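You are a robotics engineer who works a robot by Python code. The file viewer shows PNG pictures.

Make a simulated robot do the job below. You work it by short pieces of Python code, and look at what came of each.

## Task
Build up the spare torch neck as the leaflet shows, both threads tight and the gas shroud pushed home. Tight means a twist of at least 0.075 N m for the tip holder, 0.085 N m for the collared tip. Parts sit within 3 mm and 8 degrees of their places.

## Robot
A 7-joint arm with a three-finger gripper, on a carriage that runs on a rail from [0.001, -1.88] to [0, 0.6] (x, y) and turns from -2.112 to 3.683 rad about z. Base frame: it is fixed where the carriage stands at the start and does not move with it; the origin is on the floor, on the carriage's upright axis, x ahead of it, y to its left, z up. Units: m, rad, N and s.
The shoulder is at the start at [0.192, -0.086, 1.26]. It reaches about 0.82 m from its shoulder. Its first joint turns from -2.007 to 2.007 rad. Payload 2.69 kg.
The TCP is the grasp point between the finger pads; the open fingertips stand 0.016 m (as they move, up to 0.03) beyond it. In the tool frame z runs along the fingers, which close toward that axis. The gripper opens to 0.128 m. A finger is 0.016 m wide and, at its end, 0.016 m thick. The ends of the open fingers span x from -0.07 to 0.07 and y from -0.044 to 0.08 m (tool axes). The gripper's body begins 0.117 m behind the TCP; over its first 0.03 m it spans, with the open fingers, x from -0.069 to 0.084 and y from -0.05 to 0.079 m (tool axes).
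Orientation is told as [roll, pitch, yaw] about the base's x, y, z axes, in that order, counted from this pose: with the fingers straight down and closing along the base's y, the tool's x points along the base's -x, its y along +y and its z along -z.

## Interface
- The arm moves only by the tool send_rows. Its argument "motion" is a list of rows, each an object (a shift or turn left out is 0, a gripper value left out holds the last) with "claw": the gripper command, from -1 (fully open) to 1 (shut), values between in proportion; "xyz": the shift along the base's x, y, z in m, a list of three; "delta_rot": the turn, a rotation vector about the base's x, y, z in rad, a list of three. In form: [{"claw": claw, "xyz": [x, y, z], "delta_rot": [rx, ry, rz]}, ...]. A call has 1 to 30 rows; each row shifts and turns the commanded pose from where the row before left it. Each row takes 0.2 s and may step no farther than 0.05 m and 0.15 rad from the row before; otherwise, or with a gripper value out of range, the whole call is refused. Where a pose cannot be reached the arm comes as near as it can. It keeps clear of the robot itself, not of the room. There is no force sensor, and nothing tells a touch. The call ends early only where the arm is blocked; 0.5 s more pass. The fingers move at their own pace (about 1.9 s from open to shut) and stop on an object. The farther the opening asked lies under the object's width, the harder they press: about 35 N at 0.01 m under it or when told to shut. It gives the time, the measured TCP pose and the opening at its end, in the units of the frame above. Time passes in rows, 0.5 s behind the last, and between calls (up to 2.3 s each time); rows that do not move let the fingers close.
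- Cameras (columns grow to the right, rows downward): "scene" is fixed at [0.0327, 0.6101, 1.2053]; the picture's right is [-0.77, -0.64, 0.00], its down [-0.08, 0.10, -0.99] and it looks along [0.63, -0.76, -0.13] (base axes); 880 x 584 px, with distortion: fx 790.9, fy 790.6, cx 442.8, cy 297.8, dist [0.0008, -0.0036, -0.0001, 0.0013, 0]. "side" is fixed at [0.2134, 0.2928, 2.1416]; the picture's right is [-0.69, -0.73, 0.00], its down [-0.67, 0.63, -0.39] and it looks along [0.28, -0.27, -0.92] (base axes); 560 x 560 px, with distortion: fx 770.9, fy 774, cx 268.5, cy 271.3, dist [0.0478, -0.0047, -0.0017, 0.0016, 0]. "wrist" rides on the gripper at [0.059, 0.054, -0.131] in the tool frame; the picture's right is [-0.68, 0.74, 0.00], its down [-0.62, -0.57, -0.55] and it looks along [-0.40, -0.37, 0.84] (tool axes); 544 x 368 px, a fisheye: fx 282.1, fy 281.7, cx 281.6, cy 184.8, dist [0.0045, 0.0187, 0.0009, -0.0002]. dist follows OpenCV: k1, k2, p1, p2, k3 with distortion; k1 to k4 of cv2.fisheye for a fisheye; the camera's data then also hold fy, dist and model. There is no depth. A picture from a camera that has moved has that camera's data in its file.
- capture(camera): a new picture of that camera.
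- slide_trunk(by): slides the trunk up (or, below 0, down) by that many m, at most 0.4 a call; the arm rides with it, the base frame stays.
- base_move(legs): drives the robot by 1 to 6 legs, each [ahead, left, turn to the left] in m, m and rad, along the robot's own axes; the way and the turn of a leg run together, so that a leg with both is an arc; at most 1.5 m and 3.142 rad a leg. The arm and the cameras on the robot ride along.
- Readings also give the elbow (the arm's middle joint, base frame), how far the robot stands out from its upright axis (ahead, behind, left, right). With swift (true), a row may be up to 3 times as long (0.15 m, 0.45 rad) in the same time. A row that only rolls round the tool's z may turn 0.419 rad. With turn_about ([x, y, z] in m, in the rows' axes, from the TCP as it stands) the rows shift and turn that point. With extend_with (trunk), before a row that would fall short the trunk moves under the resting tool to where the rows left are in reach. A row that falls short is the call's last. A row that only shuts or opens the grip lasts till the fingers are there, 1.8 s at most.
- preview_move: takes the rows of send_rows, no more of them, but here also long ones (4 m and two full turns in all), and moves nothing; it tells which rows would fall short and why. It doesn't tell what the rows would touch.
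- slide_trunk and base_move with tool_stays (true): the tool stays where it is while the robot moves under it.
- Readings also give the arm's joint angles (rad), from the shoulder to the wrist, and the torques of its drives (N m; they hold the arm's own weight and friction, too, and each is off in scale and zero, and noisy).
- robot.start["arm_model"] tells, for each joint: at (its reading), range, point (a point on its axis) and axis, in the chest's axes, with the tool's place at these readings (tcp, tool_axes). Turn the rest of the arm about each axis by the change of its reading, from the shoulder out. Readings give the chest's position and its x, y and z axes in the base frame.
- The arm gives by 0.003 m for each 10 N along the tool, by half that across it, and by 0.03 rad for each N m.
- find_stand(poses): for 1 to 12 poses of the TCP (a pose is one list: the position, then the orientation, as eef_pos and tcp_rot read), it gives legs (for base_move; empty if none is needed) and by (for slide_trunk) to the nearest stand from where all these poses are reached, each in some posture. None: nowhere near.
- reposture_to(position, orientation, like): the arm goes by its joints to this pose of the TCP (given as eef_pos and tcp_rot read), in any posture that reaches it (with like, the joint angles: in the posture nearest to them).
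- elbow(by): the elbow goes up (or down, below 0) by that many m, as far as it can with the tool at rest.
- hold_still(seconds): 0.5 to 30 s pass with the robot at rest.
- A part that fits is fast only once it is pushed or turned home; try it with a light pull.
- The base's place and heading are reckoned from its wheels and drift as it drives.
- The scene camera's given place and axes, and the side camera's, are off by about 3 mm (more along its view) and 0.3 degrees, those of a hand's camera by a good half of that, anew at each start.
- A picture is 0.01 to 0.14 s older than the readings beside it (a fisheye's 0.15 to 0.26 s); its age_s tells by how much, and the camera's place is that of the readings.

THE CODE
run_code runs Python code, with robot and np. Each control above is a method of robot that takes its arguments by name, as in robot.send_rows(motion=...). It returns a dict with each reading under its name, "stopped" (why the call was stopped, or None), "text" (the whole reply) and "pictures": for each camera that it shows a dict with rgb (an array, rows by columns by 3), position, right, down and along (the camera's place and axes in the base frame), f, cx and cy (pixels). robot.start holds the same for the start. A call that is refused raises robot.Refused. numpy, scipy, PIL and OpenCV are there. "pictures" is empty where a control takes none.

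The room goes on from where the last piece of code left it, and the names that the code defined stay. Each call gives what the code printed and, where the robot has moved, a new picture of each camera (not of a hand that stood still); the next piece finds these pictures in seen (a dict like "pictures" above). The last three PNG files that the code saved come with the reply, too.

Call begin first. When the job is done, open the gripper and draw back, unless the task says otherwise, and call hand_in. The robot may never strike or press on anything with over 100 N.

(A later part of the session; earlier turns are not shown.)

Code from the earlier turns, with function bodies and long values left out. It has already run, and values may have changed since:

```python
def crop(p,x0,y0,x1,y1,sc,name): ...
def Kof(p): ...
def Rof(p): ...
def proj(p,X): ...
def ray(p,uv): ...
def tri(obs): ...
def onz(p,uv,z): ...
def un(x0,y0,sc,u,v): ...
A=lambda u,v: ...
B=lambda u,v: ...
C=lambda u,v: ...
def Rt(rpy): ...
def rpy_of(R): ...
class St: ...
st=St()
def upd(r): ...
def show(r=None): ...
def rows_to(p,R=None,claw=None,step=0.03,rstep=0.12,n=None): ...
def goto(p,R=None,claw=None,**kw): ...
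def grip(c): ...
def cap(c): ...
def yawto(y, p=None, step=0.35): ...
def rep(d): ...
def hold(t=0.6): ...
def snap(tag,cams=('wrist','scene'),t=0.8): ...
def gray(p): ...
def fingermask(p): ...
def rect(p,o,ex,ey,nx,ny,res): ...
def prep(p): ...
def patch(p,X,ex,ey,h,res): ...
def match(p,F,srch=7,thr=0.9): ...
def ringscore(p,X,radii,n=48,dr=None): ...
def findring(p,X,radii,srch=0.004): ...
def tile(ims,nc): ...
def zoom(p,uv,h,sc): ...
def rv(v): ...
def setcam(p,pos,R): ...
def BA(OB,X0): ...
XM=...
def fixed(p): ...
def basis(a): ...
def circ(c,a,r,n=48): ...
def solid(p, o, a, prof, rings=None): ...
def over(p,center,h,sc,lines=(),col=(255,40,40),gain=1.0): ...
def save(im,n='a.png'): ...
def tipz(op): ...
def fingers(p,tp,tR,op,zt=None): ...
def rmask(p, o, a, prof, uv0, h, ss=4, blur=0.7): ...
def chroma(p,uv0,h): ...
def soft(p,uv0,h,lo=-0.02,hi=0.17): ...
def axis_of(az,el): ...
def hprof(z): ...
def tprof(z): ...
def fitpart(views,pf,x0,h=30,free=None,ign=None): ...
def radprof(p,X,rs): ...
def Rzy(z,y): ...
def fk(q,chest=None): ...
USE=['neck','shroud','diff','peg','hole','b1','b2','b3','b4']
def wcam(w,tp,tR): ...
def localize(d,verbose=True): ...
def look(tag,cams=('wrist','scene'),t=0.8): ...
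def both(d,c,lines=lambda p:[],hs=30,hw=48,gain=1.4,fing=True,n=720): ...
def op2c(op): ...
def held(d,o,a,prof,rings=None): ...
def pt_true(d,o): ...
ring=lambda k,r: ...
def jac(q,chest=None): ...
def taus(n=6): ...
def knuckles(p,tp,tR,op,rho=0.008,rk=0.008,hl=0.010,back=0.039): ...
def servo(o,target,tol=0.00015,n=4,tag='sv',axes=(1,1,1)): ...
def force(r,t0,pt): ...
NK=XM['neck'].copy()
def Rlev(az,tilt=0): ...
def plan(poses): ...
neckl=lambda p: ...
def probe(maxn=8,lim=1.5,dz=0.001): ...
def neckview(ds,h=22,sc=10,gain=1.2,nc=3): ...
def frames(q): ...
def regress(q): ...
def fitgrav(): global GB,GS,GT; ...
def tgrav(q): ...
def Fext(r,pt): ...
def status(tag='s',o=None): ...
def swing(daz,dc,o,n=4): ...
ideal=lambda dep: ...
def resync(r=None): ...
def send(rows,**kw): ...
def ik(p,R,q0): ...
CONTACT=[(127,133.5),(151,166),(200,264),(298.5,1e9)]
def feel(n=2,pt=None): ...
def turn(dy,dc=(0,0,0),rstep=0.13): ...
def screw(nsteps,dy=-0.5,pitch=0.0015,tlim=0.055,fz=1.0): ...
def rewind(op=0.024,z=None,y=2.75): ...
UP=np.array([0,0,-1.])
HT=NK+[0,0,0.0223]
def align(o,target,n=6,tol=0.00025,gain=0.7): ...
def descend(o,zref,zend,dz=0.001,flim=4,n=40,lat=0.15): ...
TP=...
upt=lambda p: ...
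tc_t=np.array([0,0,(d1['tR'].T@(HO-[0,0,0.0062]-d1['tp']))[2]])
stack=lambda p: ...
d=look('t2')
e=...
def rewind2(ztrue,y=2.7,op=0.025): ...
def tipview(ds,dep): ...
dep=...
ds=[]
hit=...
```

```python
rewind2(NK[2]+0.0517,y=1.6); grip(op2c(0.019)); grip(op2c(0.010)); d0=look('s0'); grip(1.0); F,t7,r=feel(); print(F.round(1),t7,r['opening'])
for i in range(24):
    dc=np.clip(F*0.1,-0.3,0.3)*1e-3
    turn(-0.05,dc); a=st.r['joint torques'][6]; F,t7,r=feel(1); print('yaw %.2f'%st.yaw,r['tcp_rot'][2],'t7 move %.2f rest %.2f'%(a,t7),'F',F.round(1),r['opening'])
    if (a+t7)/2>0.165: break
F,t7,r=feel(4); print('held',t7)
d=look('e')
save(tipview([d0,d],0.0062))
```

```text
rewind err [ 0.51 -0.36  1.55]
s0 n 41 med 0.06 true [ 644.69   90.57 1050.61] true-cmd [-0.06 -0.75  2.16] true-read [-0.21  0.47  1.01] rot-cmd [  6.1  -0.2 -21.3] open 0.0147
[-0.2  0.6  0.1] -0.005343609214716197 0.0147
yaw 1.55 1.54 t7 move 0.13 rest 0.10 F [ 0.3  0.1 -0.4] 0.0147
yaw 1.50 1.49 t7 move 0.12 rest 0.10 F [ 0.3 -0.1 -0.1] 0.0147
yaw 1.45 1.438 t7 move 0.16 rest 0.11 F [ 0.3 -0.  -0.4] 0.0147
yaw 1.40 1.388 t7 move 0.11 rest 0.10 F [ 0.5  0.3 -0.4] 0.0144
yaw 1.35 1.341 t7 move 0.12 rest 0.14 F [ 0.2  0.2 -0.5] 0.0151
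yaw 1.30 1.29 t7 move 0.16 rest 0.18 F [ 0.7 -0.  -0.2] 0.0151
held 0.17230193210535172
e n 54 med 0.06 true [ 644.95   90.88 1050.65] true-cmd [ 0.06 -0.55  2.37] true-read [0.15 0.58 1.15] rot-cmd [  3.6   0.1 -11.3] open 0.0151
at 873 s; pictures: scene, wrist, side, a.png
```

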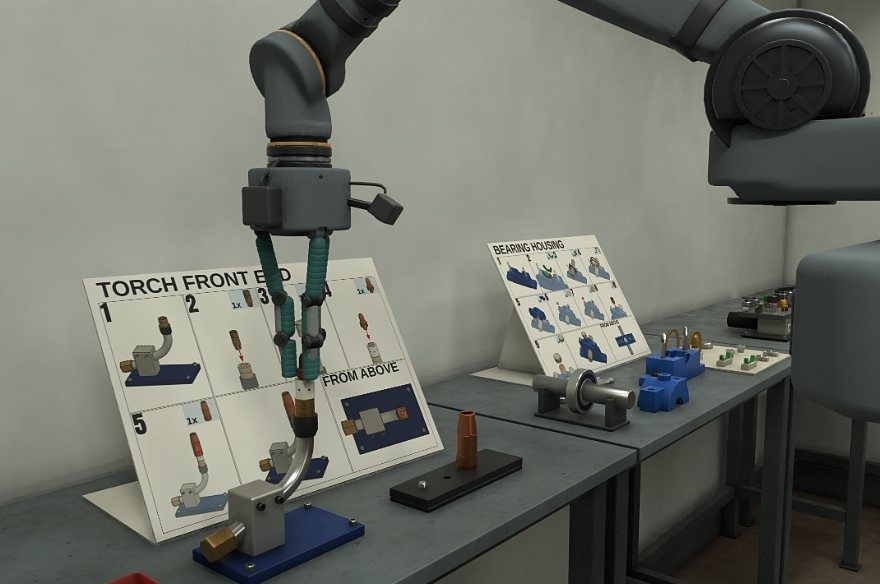

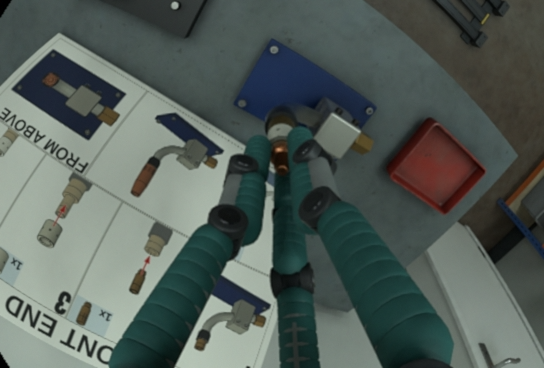

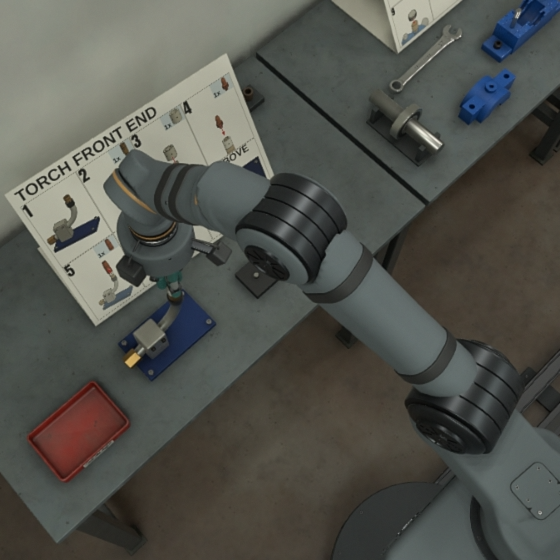

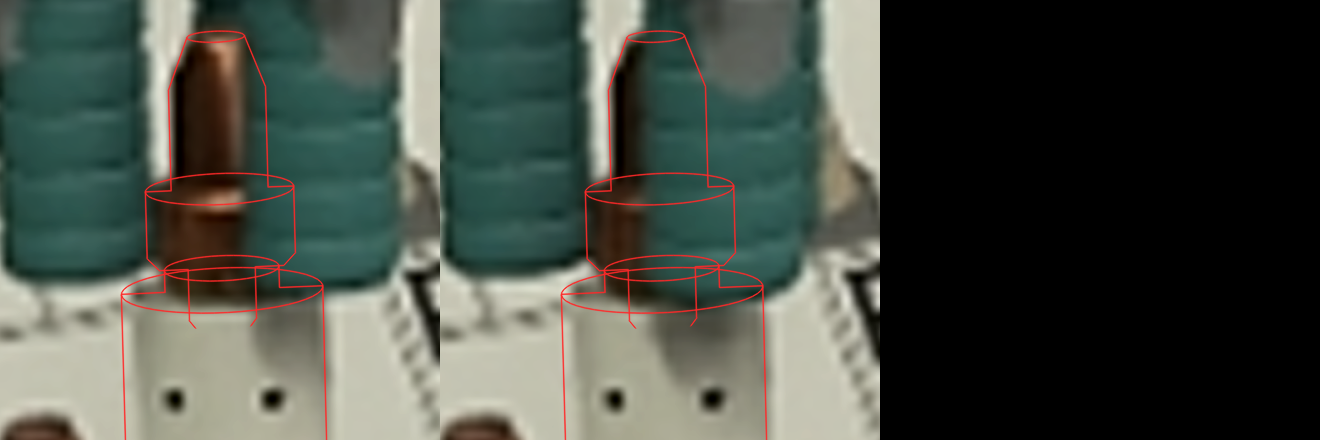

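```python
grip(op2c(0.026)); F,t7,r=feel(4); print('released',t7)
goto(st.p+[0,0,0.045],step=0.006); CONTACT[-1]=(CONTACT[-1][0],st.r['time_s']-1.5); d=look('tipon')
st.p=d['tp']+[0.0003,0,0.0003]; st.R=rv([0,0,-0.012])@st.R; st.yaw-=0.012
SH=XM['shroud'].copy()
SP=[(0,.0123),(.045,.0123),(.0695,.0098)]
goto([0.63,-0.05,1.10],step=0.018); grip(op2c(0.05)); goto([SH[0],SH[1],1.03],step=0.015); goto([SH[0],SH[1],0.975],step=0.01)
SV=[]
for y in(2.2,0.5,-1.3):
    yawto(y); SV.append(look('sh'))
obs=[]
for e in SV:
    o=findring(e['W'],SH,[0.0099,0.0076],srch=0.002); print(o)
    if o is not None: obs.append((e['W'],o[0]))
obs.append((d['S'],findring(d['S'],SH,[0.0099,0.0076],srch=0.001)[0]))
print(tri(obs)); SH2=tri(obs)[0]
sb=np.array([SH2[0],SH2[1],0.8656])
save(np.hstack([over(d['S'],NK+[0,0,0.012],45,7,solid(d['S'],NK,[0,0,-1],[(0,.01),(.02,.01),(.02,.013)],[0,2]),gain=1.1),over(d['S'],sb+[0,0,.035],45,7,solid(d['S'],sb,[0,0,1],SP),gain=1.3,col=(0,255,255))]))
save(np.hstack([over(e['W'],SH2,40,6,solid(e['W'],sb,[0,0,1],SP),gain=1.6,col=(0,255,255)) for e in SV]),'b.png')
```

```text
released 0.004802406979398876
tipon n 57 med 0.06 true [ 645.03   91.27 1095.63] true-cmd [ 0.14 -0.17  2.36] true-read [ 0.53 -0.43 -0.07] rot-cmd [  3.6  -0.5 -19.8] open 0.0256
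sh n 39 med 0.07 true [ 619.73 -151.59  974.55] true-cmd [ 0.06 -0.82 -0.45] true-read [-0.17 -0.29 -0.15] rot-cmd [ 2.7  3.5 -3.9] open 0.0506
sh n 27 med 0.08 true [ 620.58 -152.03  974.4 ] true-cmd [ 0.91 -1.26 -0.6 ] true-read [0.28 0.27 0.2 ] rot-cmd [ 4.3 -4.5 -0.3] open 0.0506
sh n 12 med 0.08 true [ 620.6  -152.48  973.74] true-cmd [ 0.93 -1.72 -1.26] true-read [ 0.5  -0.08 -0.26] rot-cmd [-1.8 -0.9 -3.1] open 0.0506
(array([281.8467, 145.8063]), np.float64(7.535624027252197))
(array([284.3007, 142.4582]), np.float64(5.877215385437012))
(array([278.986, 141.79 ]), np.float64(6.357937812805176))
(array([ 0.6199, -0.15  ,  0.9349]), [array([-0.32, -0.32]), array([-0.2 , -0.68]), array([-0.09, -0.45]), array([-0.1 , -0.34])])
at 892 s; pictures: scene, wrist, side, a.png, b.png
```

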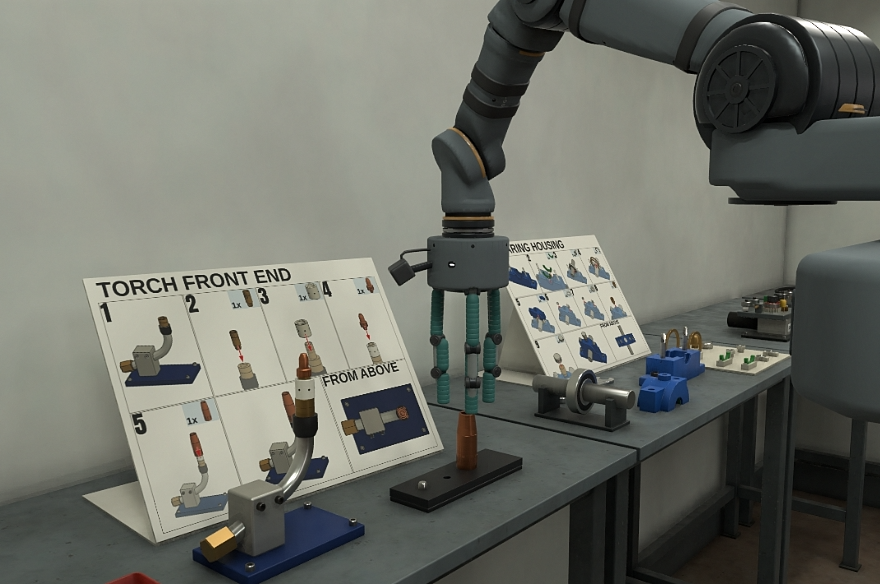

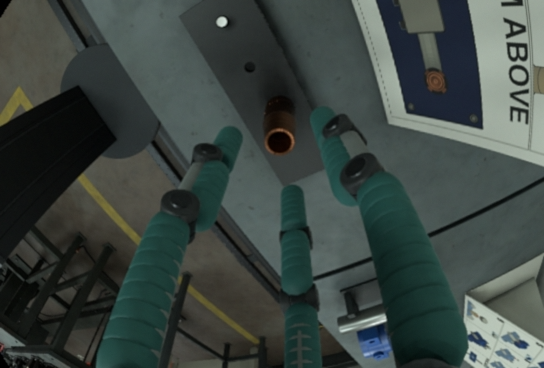

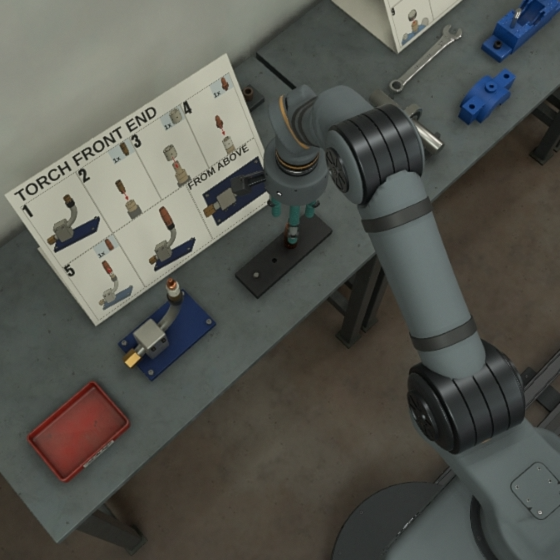

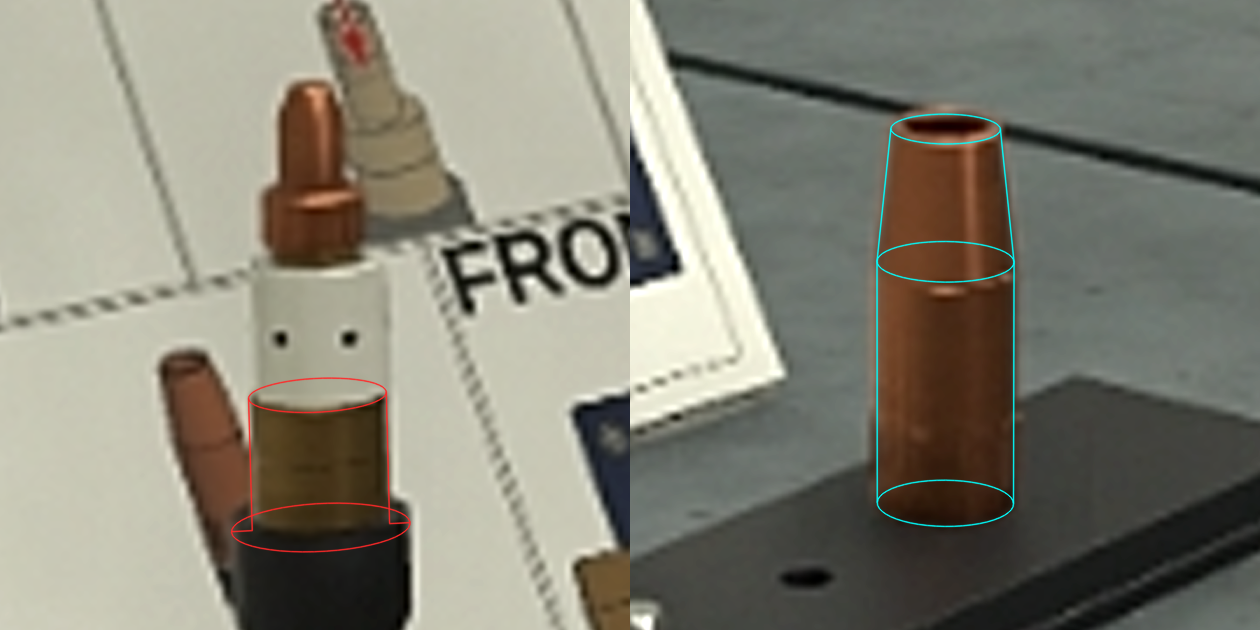

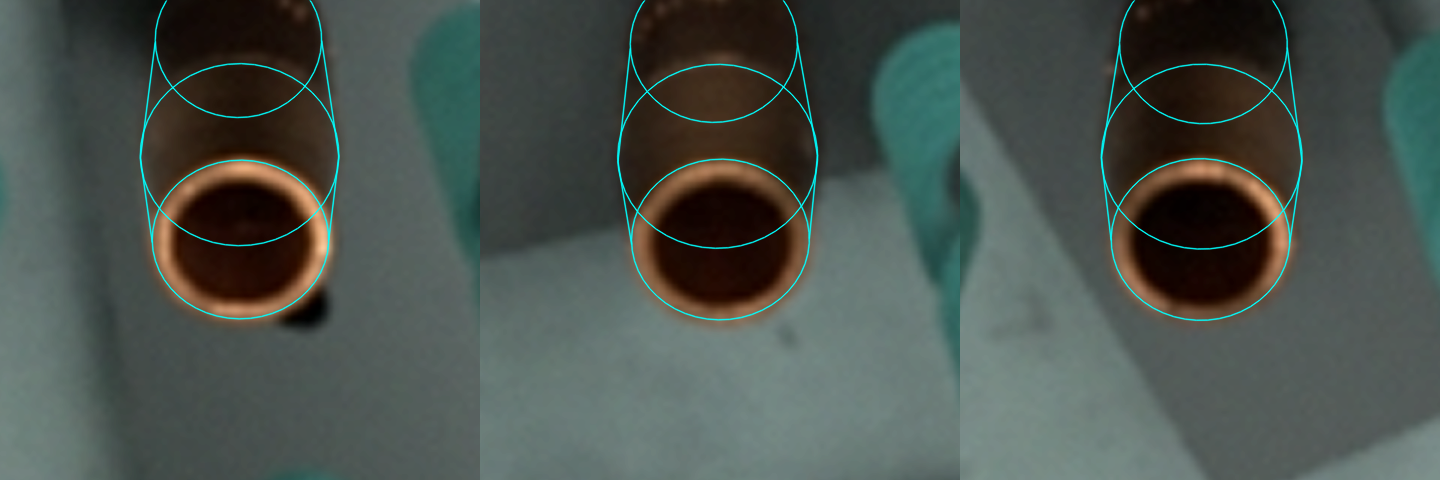

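```python
SP=[(0,.0128),(.017,.0128),(.0171,.0125),(.044,.0125),(.070,.0099)]
USE.remove('shroud'); USE.append('hole')
yawto(0.5); grip(op2c(0.036)); goto([sb[0]-0.0005,sb[1]+0.0012,0.96],step=0.005); goto([st.p[0],st.p[1],0.9172],step=0.006); d0=look('atsh'); print((d0['tp']-sb)*1e3)
e=sb-d0['tp']; goto(st.p+[e[0]*.7,e[1]*.7,0],n=2)
CONTACT.append((st.r['time_s'],1e9))
grip(op2c(0.029)); grip(op2c(0.019)); d1=look('gripsh')
so_t=np.array([0,0,(d1['tR'].T@(sb-d1['tp']))[2]]); print(so_t)
for i in range(4):
    goto(st.p+[0,0,0.003],n=2); r=hold(0.5); print(Fext(r,sb).round(1),r['eef_pos'])
goto(st.p+[0,0,0.03],step=0.005); CONTACT[-1]=(CONTACT[-1][0],st.r['time_s']); d=look('liftsh')
save(np.vstack([both(e,pt_true(e,so_t)+[0,0,.03],held(e,so_t,UP,SP,[0,4]),hs=45,hw=50,n=600,fing=False,gain=1.5) for e in(d1,d)]))
```

```text
atsh n 17 med 0.12 true [ 619.91 -149.4   916.57] true-cmd [ 0.54 -0.6  -0.63] true-read [ 0.31 -0.   -0.73] rot-cmd [ 0.6 -1.3 -2.8] open 0.0355
[ 0.0369  0.5989 50.972 ]
gripsh n 16 med 0.11 true [ 620.56 -150.25  916.38] true-cmd [ 1.21 -1.03 -0.82] true-read [ 0.06 -0.25 -0.02] rot-cmd [ 0.9 -1.2 -2.9] open 0.0255
[0.     0.     0.0508]
[-0.2 -0.  -0.9] [0.6193, -0.1505, 0.9189]
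[-0.1  0.1 -0.3] [0.62, -0.1501, 0.9225]
[-0.1 -0.1 -0.3] [0.6193, -0.1507, 0.9253]
[ 0.   0.  -0.8] [0.6205, -0.1505, 0.9282]
liftsh n 22 med 0.08 true [ 620.19 -149.64  957.99] true-cmd [ 0.83 -0.42 -1.21] true-read [ 1.49  1.16 -0.31] rot-cmd [ 0.1 -1.8 -2.9] open 0.0255
at 909 s; pictures: scene, wrist, side, a.png
```

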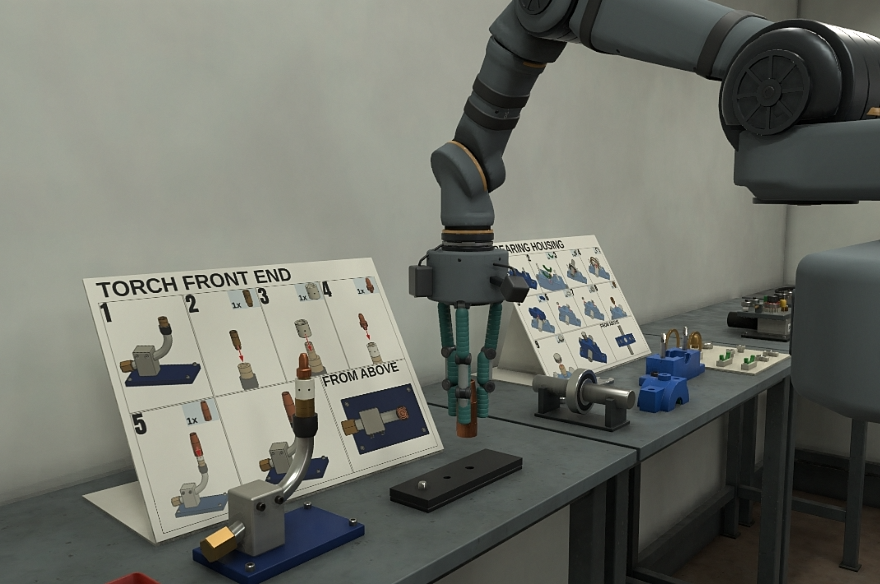

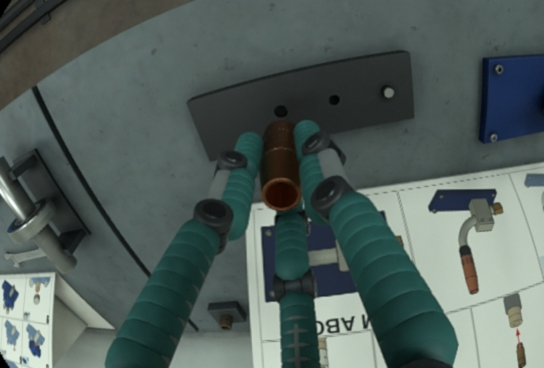

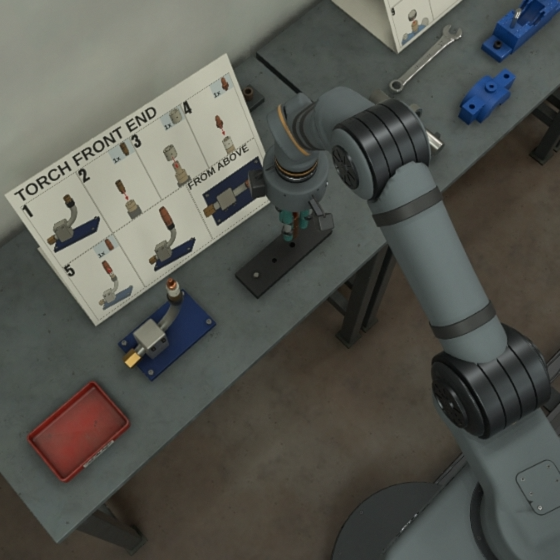

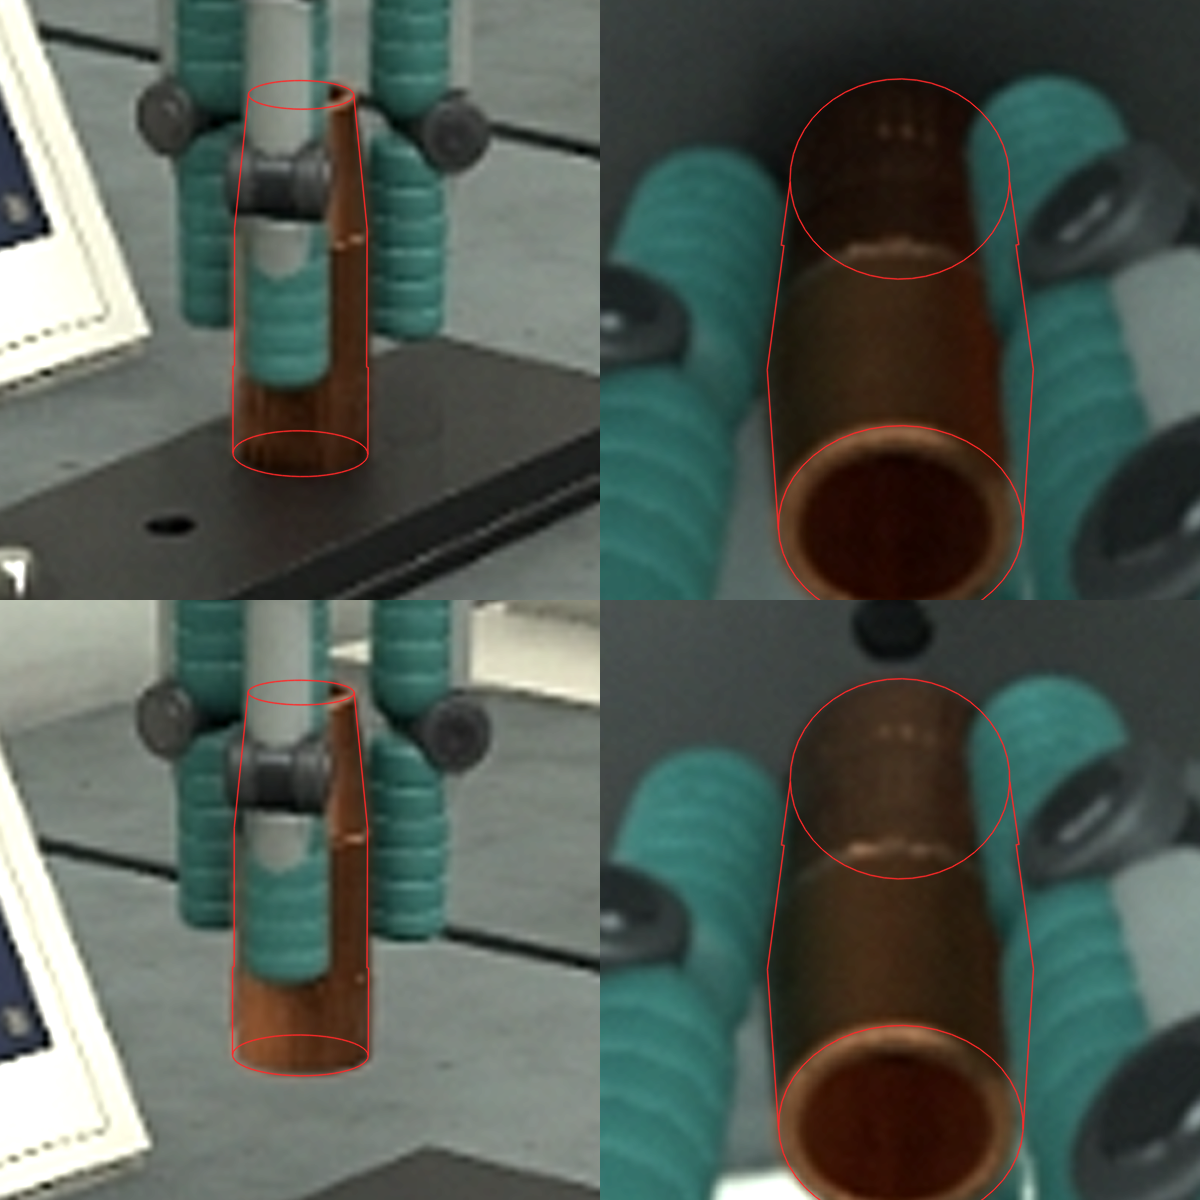

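```python
goto([st.p[0],st.p[1],1.125],step=0.018); goto([NK[0],NK[1],1.125],step=0.018); goto([NK[0]-0.0003,NK[1]+0.0003,1.105],step=0.005)
d1=align(so_t,NK+[0,0,0.054],n=2,tol=0.0007); print(Fext(d1['r'],NK))
goto([st.p[0],st.p[1],NK[2]+0.0508+0.025],step=0.004)
d=align(so_t,NK+[0,0,0.0245],n=4,tol=0.0004); print(Fext(d['r'],NK))
save(np.vstack([both(e,NK+[0,0,.035],lambda p:held(e,so_t,UP,SP,[0,4])(p)+stack(p),hs=36,hw=50,n=600,fing=False,gain=1.1) for e in(d1,d)]))
```

```text
err [-0.26  0.95 -0.46] tilt [1.9 0.6]
  err [-0.29  0.92 -0.47] tilt [1.8 0.5]
[ 0.0371  0.2274 -1.0058]
  err [-0.01  0.82 -0.1 ] tilt [1.6 0.5]
  err [ 0.36 -0.01  0.2 ] tilt [1.5 0.3]
[-0.0152  0.1268 -1.1545]
at 921 s; pictures: scene, wrist, side, a.png
```

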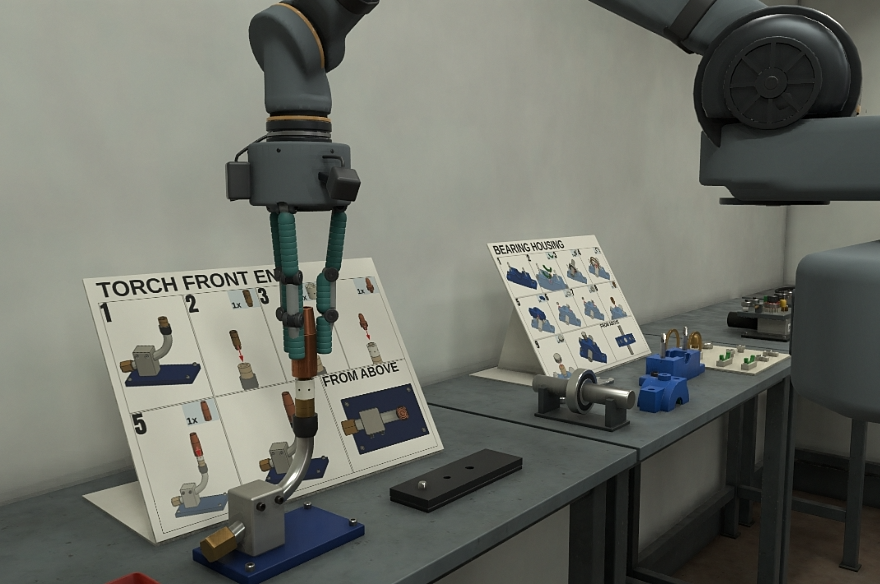

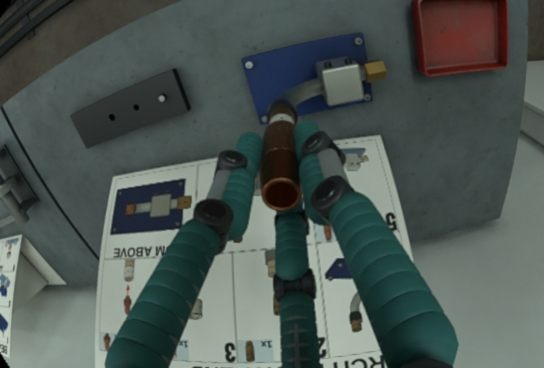

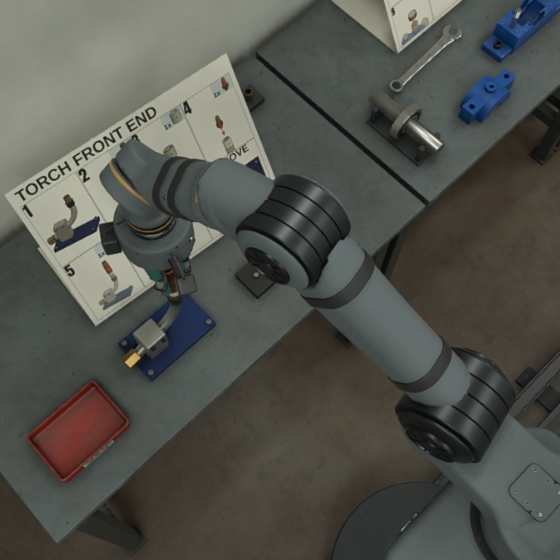

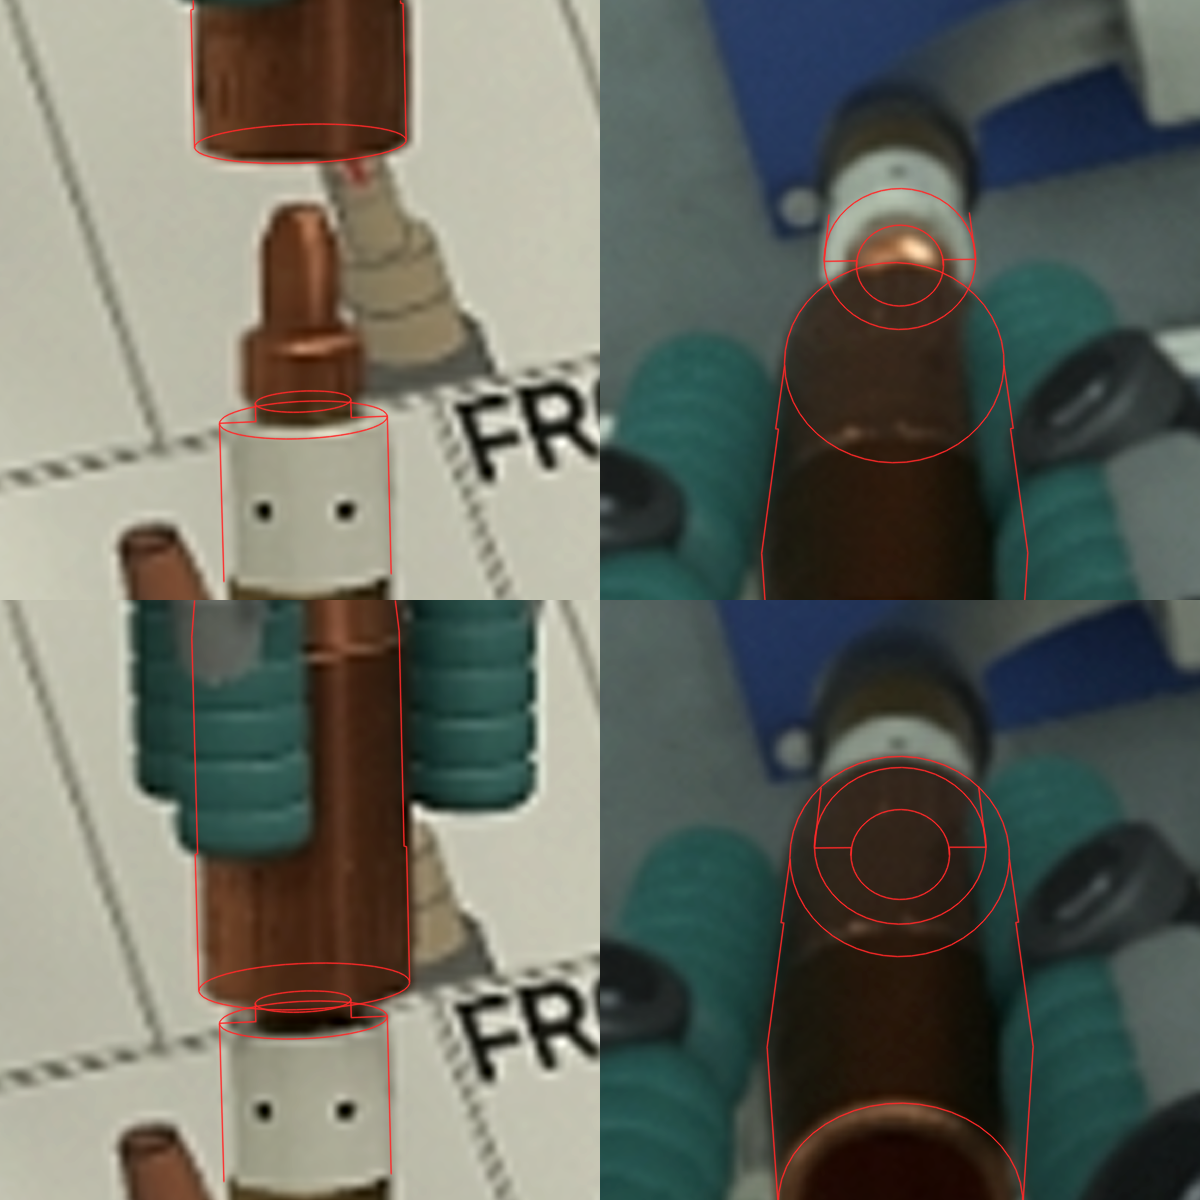

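```python
CONTACT.append((st.r['time_s'],1e9))
hit=descend(so_t,NK[2],0.014,dz=0.0012,flim=3.5)
if not hit: hit=descend(so_t,NK[2],-0.021,dz=0.0015,flim=3.5)
d=look('sh1'); print(hit,(pt_true(d,so_t)-NK)*1e3)
insul=lambda p:solid(p,NK,[0,0,-1],[(0,.01),(.0185,.01),(.01851,.013),(.03,.013)],[2])
save(both(d,NK+[0,0,.0],lambda p:held(d,so_t,UP,SP,[0,4])(p)+insul(p),hs=40,hw=50,fing=False,gain=1.1))
```

```text
cmd [-0.49  1.54] hc 23.8 h 24.0 F [ 0.1  0.  -1.3] op 0.0255
cmd [-0.47  1.54] hc 22.6 h 22.7 F [ 0.2  0.  -0.8] op 0.0255
cmd [-0.44  1.55] hc 21.4 h 20.8 F [-0.  -0.1 -1. ] op 0.0255
cmd [-0.44  1.54] hc 20.2 h 19.9 F [ 0.2 -0.1 -0.8] op 0.0255
cmd [-0.41  1.52] hc 19.0 h 18.9 F [ 0.2  0.2 -1.3] op 0.0255
cmd [-0.38  1.54] hc 17.8 h 18.6 F [ 0.1  0.1 -0.7] op 0.0255
cmd [-0.37  1.56] hc 16.6 h 15.0 F [-0.1 -0.  -0.5] op 0.0255
cmd [-0.39  1.56] hc 15.4 h 13.6 F [ 0.1  0.1 -1.1] op 0.0255
cmd [-0.37  1.57] hc 14.2 h 14.0 F [ 0.1  0.1 -1. ] op 0.0255
cmd [-0.35  1.59] hc 13.0 h 12.6 F [-0.   0.1 -0.8] op 0.0255
cmd [-0.35  1.59] hc 11.5 h 9.6 F [ 0.1  0.1 -0.8] op 0.0255
cmd [-0.34  1.61] hc 10.0 h 8.9 F [ 0.2  0.1 -1.1] op 0.0255
cmd [-0.31  1.62] hc 8.5 h 8.6 F [ 0.2  0.1 -1.1] op 0.0255
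cmd [-0.29  1.63] hc 7.0 h 6.7 F [ 0.2  0.1 -1.2] op 0.0255
cmd [-0.26  1.65] hc 5.5 h 3.9 F [ 0.1  0.1 -0.8] op 0.0255
cmd [-0.24  1.67] hc 4.0 h 3.1 F [ 0.2  0.2 -0.9] op 0.0255
cmd [-0.21  1.7 ] hc 2.5 h 1.1 F [ 0.1  0.1 -0.8] op 0.0255
cmd [-0.2   1.71] hc 1.0 h -0.7 F [ 0.1  0.1 -1.2] op 0.0255
cmd [-0.18  1.72] hc -0.5 h -1.7 F [ 0.3 -0.1 -0.7] op 0.0255
cmd [-0.14  1.71] hc -2.0 h -2.8 F [ 0.1  0.3 -1. ] op 0.0255
cmd [-0.12  1.75] hc -3.5 h -5.7 F [ 0.2  0.1 -1.4] op 0.0255
cmd [-0.1   1.77] hc -5.0 h -6.2 F [ 0.2  0.2 -1.3] op 0.0255
cmd [-0.07  1.8 ] hc -6.5 h -7.3 F [ 0.2 -0.  -0.7] op 0.0255
cmd [-0.05  1.8 ] hc -8.0 h -9.1 F [-0.2 -0.1 -0.6] op 0.0255
cmd [-0.07  1.77] hc -9.5 h -11.0 F [-0.   0.1 -0.3] op 0.0255
cmd [-0.08  1.8 ] hc -11.0 h -14.1 F [ 0.1 -0.2 -1.1] op 0.0255
cmd [-0.07  1.77] hc -12.5 h -15.7 F [ 0.2  0.2 -1.1] op 0.0255
cmd [-0.04  1.8 ] hc -14.0 h -15.5 F [ 0.2  0.2 -1.2] op 0.0255
cmd [-0.01  1.83] hc -15.5 h -17.8 F [ 2.1 -1.   0.3] op 0.0255
cmd [0.31 1.68] hc -17.0 h -17.8 F [ 1.2 -0.6  4.1] op 0.0255
sh1 n 27 med 0.10 true [ 645.13   90.79 1032.81] true-cmd [-0.12 -1.65 -0.42] true-read [0.63 0.59 0.31] rot-cmd [-0.2 -4.  -2. ] open 0.0255
True [  0.3933   0.0275 -17.4447]
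at 957 s; pictures: scene, wrist, side, a.png
```

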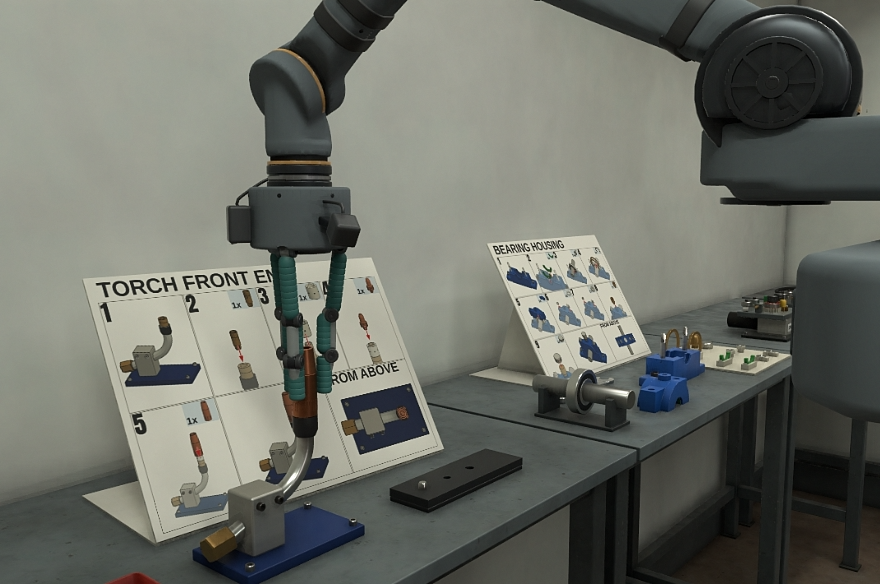

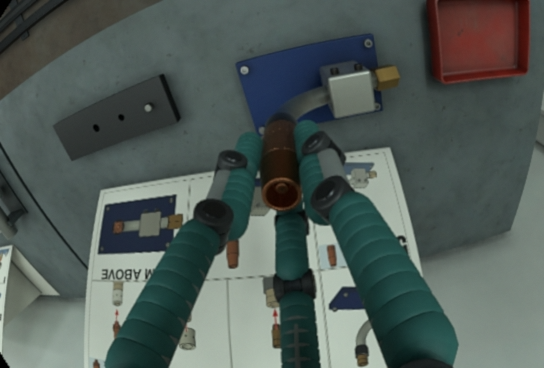

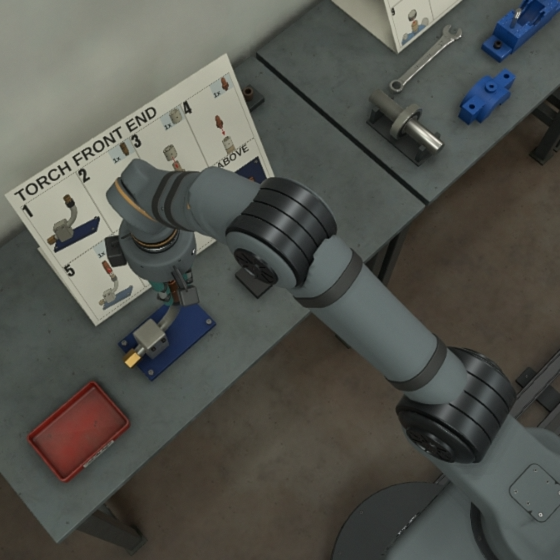

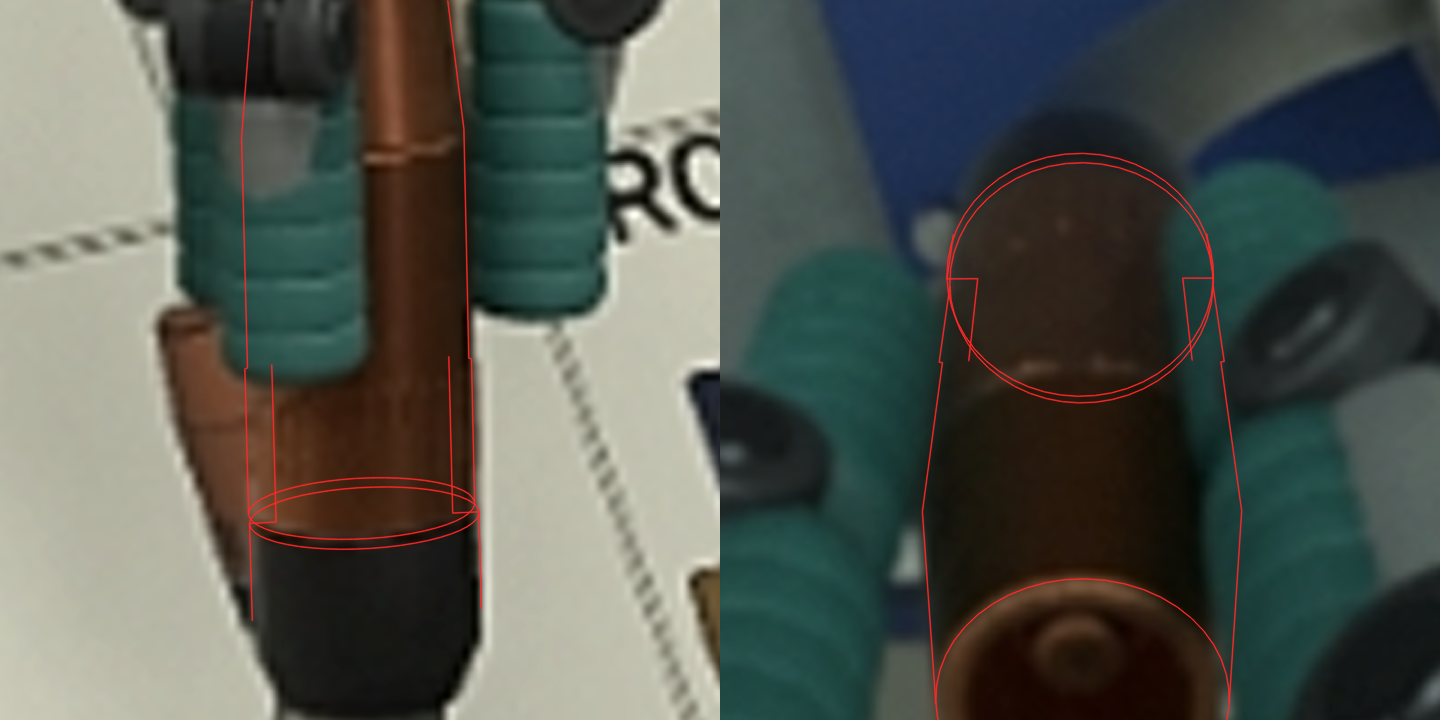

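```python
def shstat(tag):
    e=localize(snap(tag,t=0.5),verbose=False); e['F']=F=Fext(e['r'],NK); print(tag,'hand',((pt_true(e,so_t)-NK)*1e3).round(2),'cmd %.1f'%((st.p+st.R@so_t-NK)[2]*1e3),'F',F.round(1),e['open']); return e
grip(1.0); e=shstat('grip'); ds=[e]
for i in range(8):
    dc=np.clip(e['F'][:2]*0.1,-0.3,0.3)*1e-3
    goto(st.p+[dc[0],dc[1],-0.001],n=3); e=shstat('push'); ds.append(e)
    if e['F'][2]>14.5: break
def shview(ds,nc=4): return tile([over(e['S'],NK+[0,0,-0.008],22,8,insul(e['S']),gain=1.4) for e in ds],nc)
save(shview(ds))
```

```text
grip hand [  0.43   0.03 -17.43] cmd -17.0 F [ 1.1 -0.4  4.3] 0.0255
push hand [  0.44   0.03 -17.45] cmd -18.0 F [ 1.1 -0.4  4.1] 0.0255
push hand [  0.45   0.04 -17.42] cmd -19.0 F [ 1.  -0.8  6.3] 0.0255
push hand [  0.48   0.03 -17.44] cmd -20.0 F [ 0.9 -0.6  7.5] 0.0255
push hand [  0.5    0.04 -17.4 ] cmd -21.0 F [ 0.9 -0.8  9.7] 0.0255
push hand [  0.54   0.04 -17.37] cmd -22.0 F [ 0.7 -0.7 11.2] 0.0255
push hand [  0.55   0.06 -17.36] cmd -23.0 F [ 0.6 -0.8 13.6] 0.0255
push hand [  0.48   0.12 -17.73] cmd -24.0 F [ 0.7 -0.7 15.4] 0.0255
at 966 s; pictures: scene, wrist, side, a.png
```

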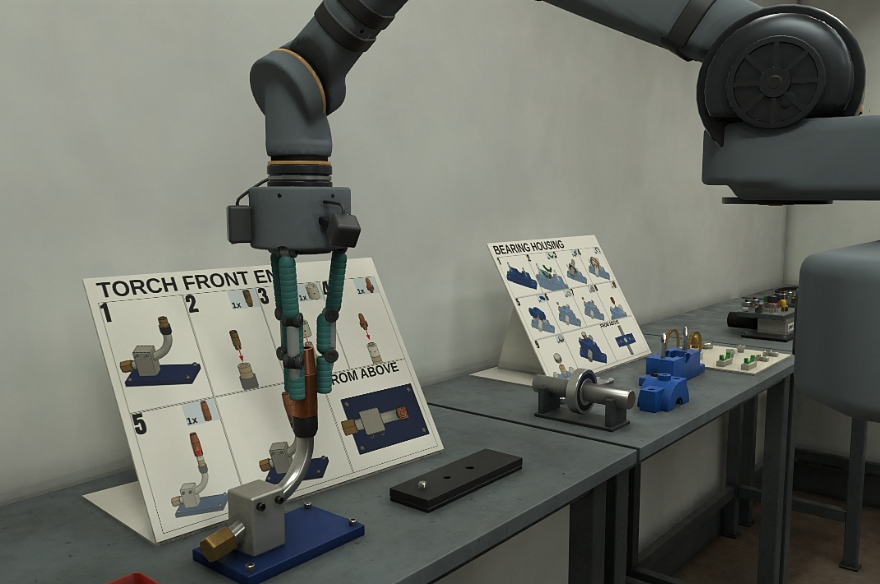

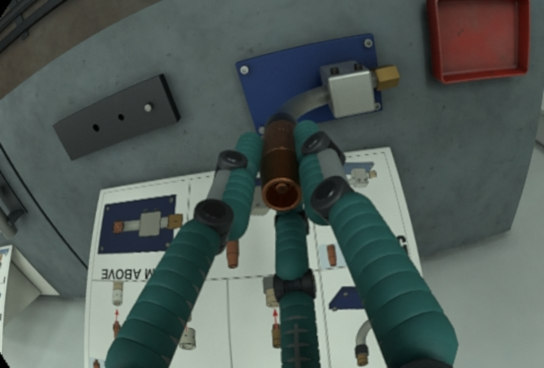

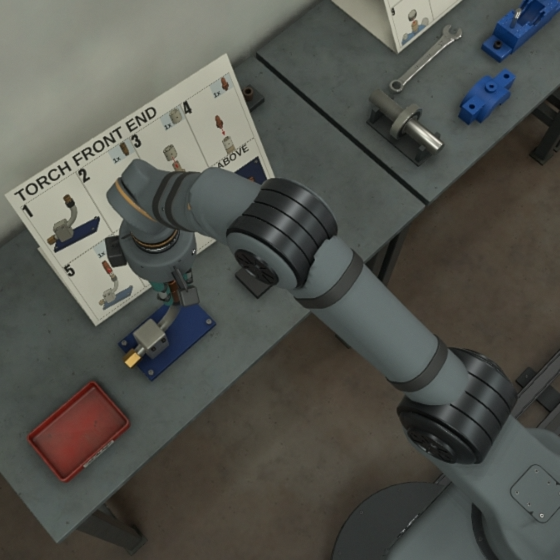

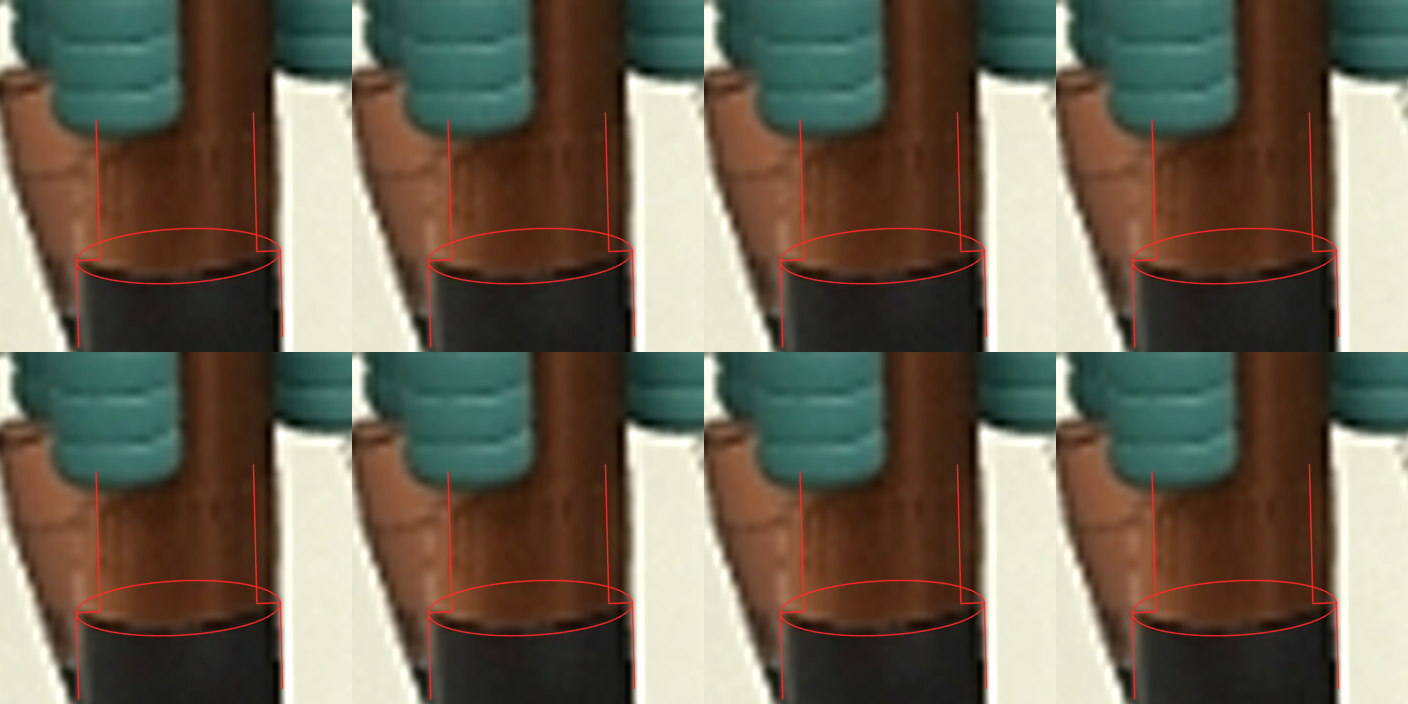

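```python
goto(st.p+[0,0,0.006],n=6); e=shstat('ease'); ds=[e]
for i in range(9):
    goto(st.p+[0,0,0.0009],n=2); e=shstat('pull'); ds.append(e)
    if e['F'][2]<-5.0 or pt_true(e,so_t)[2]-NK[2]>-0.0155: break
save(shview(ds))
```

```text
ease hand [  0.55   0.16 -17.62] cmd -18.0 F [ 0.9 -0.2  4.1] 0.0255
pull hand [  0.51   0.16 -17.64] cmd -17.1 F [ 0.9 -0.3  2.1] 0.0255
pull hand [  0.51   0.16 -17.65] cmd -16.2 F [ 0.9 -0.1  2.1] 0.0255
pull hand [  0.46   0.13 -17.7 ] cmd -15.3 F [ 0.4 -0.  -0. ] 0.0255
pull hand [  0.44   0.15 -17.7 ] cmd -14.4 F [ 1.   1.5 -4.9] 0.0255
pull hand [  0.38   0.13 -17.77] cmd -13.5 F [-0.9  0.3 -4.7] 0.0255
pull hand [  0.43   0.11 -17.6 ] cmd -12.6 F [-1.8  0.1 -7.3] 0.0255
at 974 s; pictures: scene, wrist, side, a.png
```

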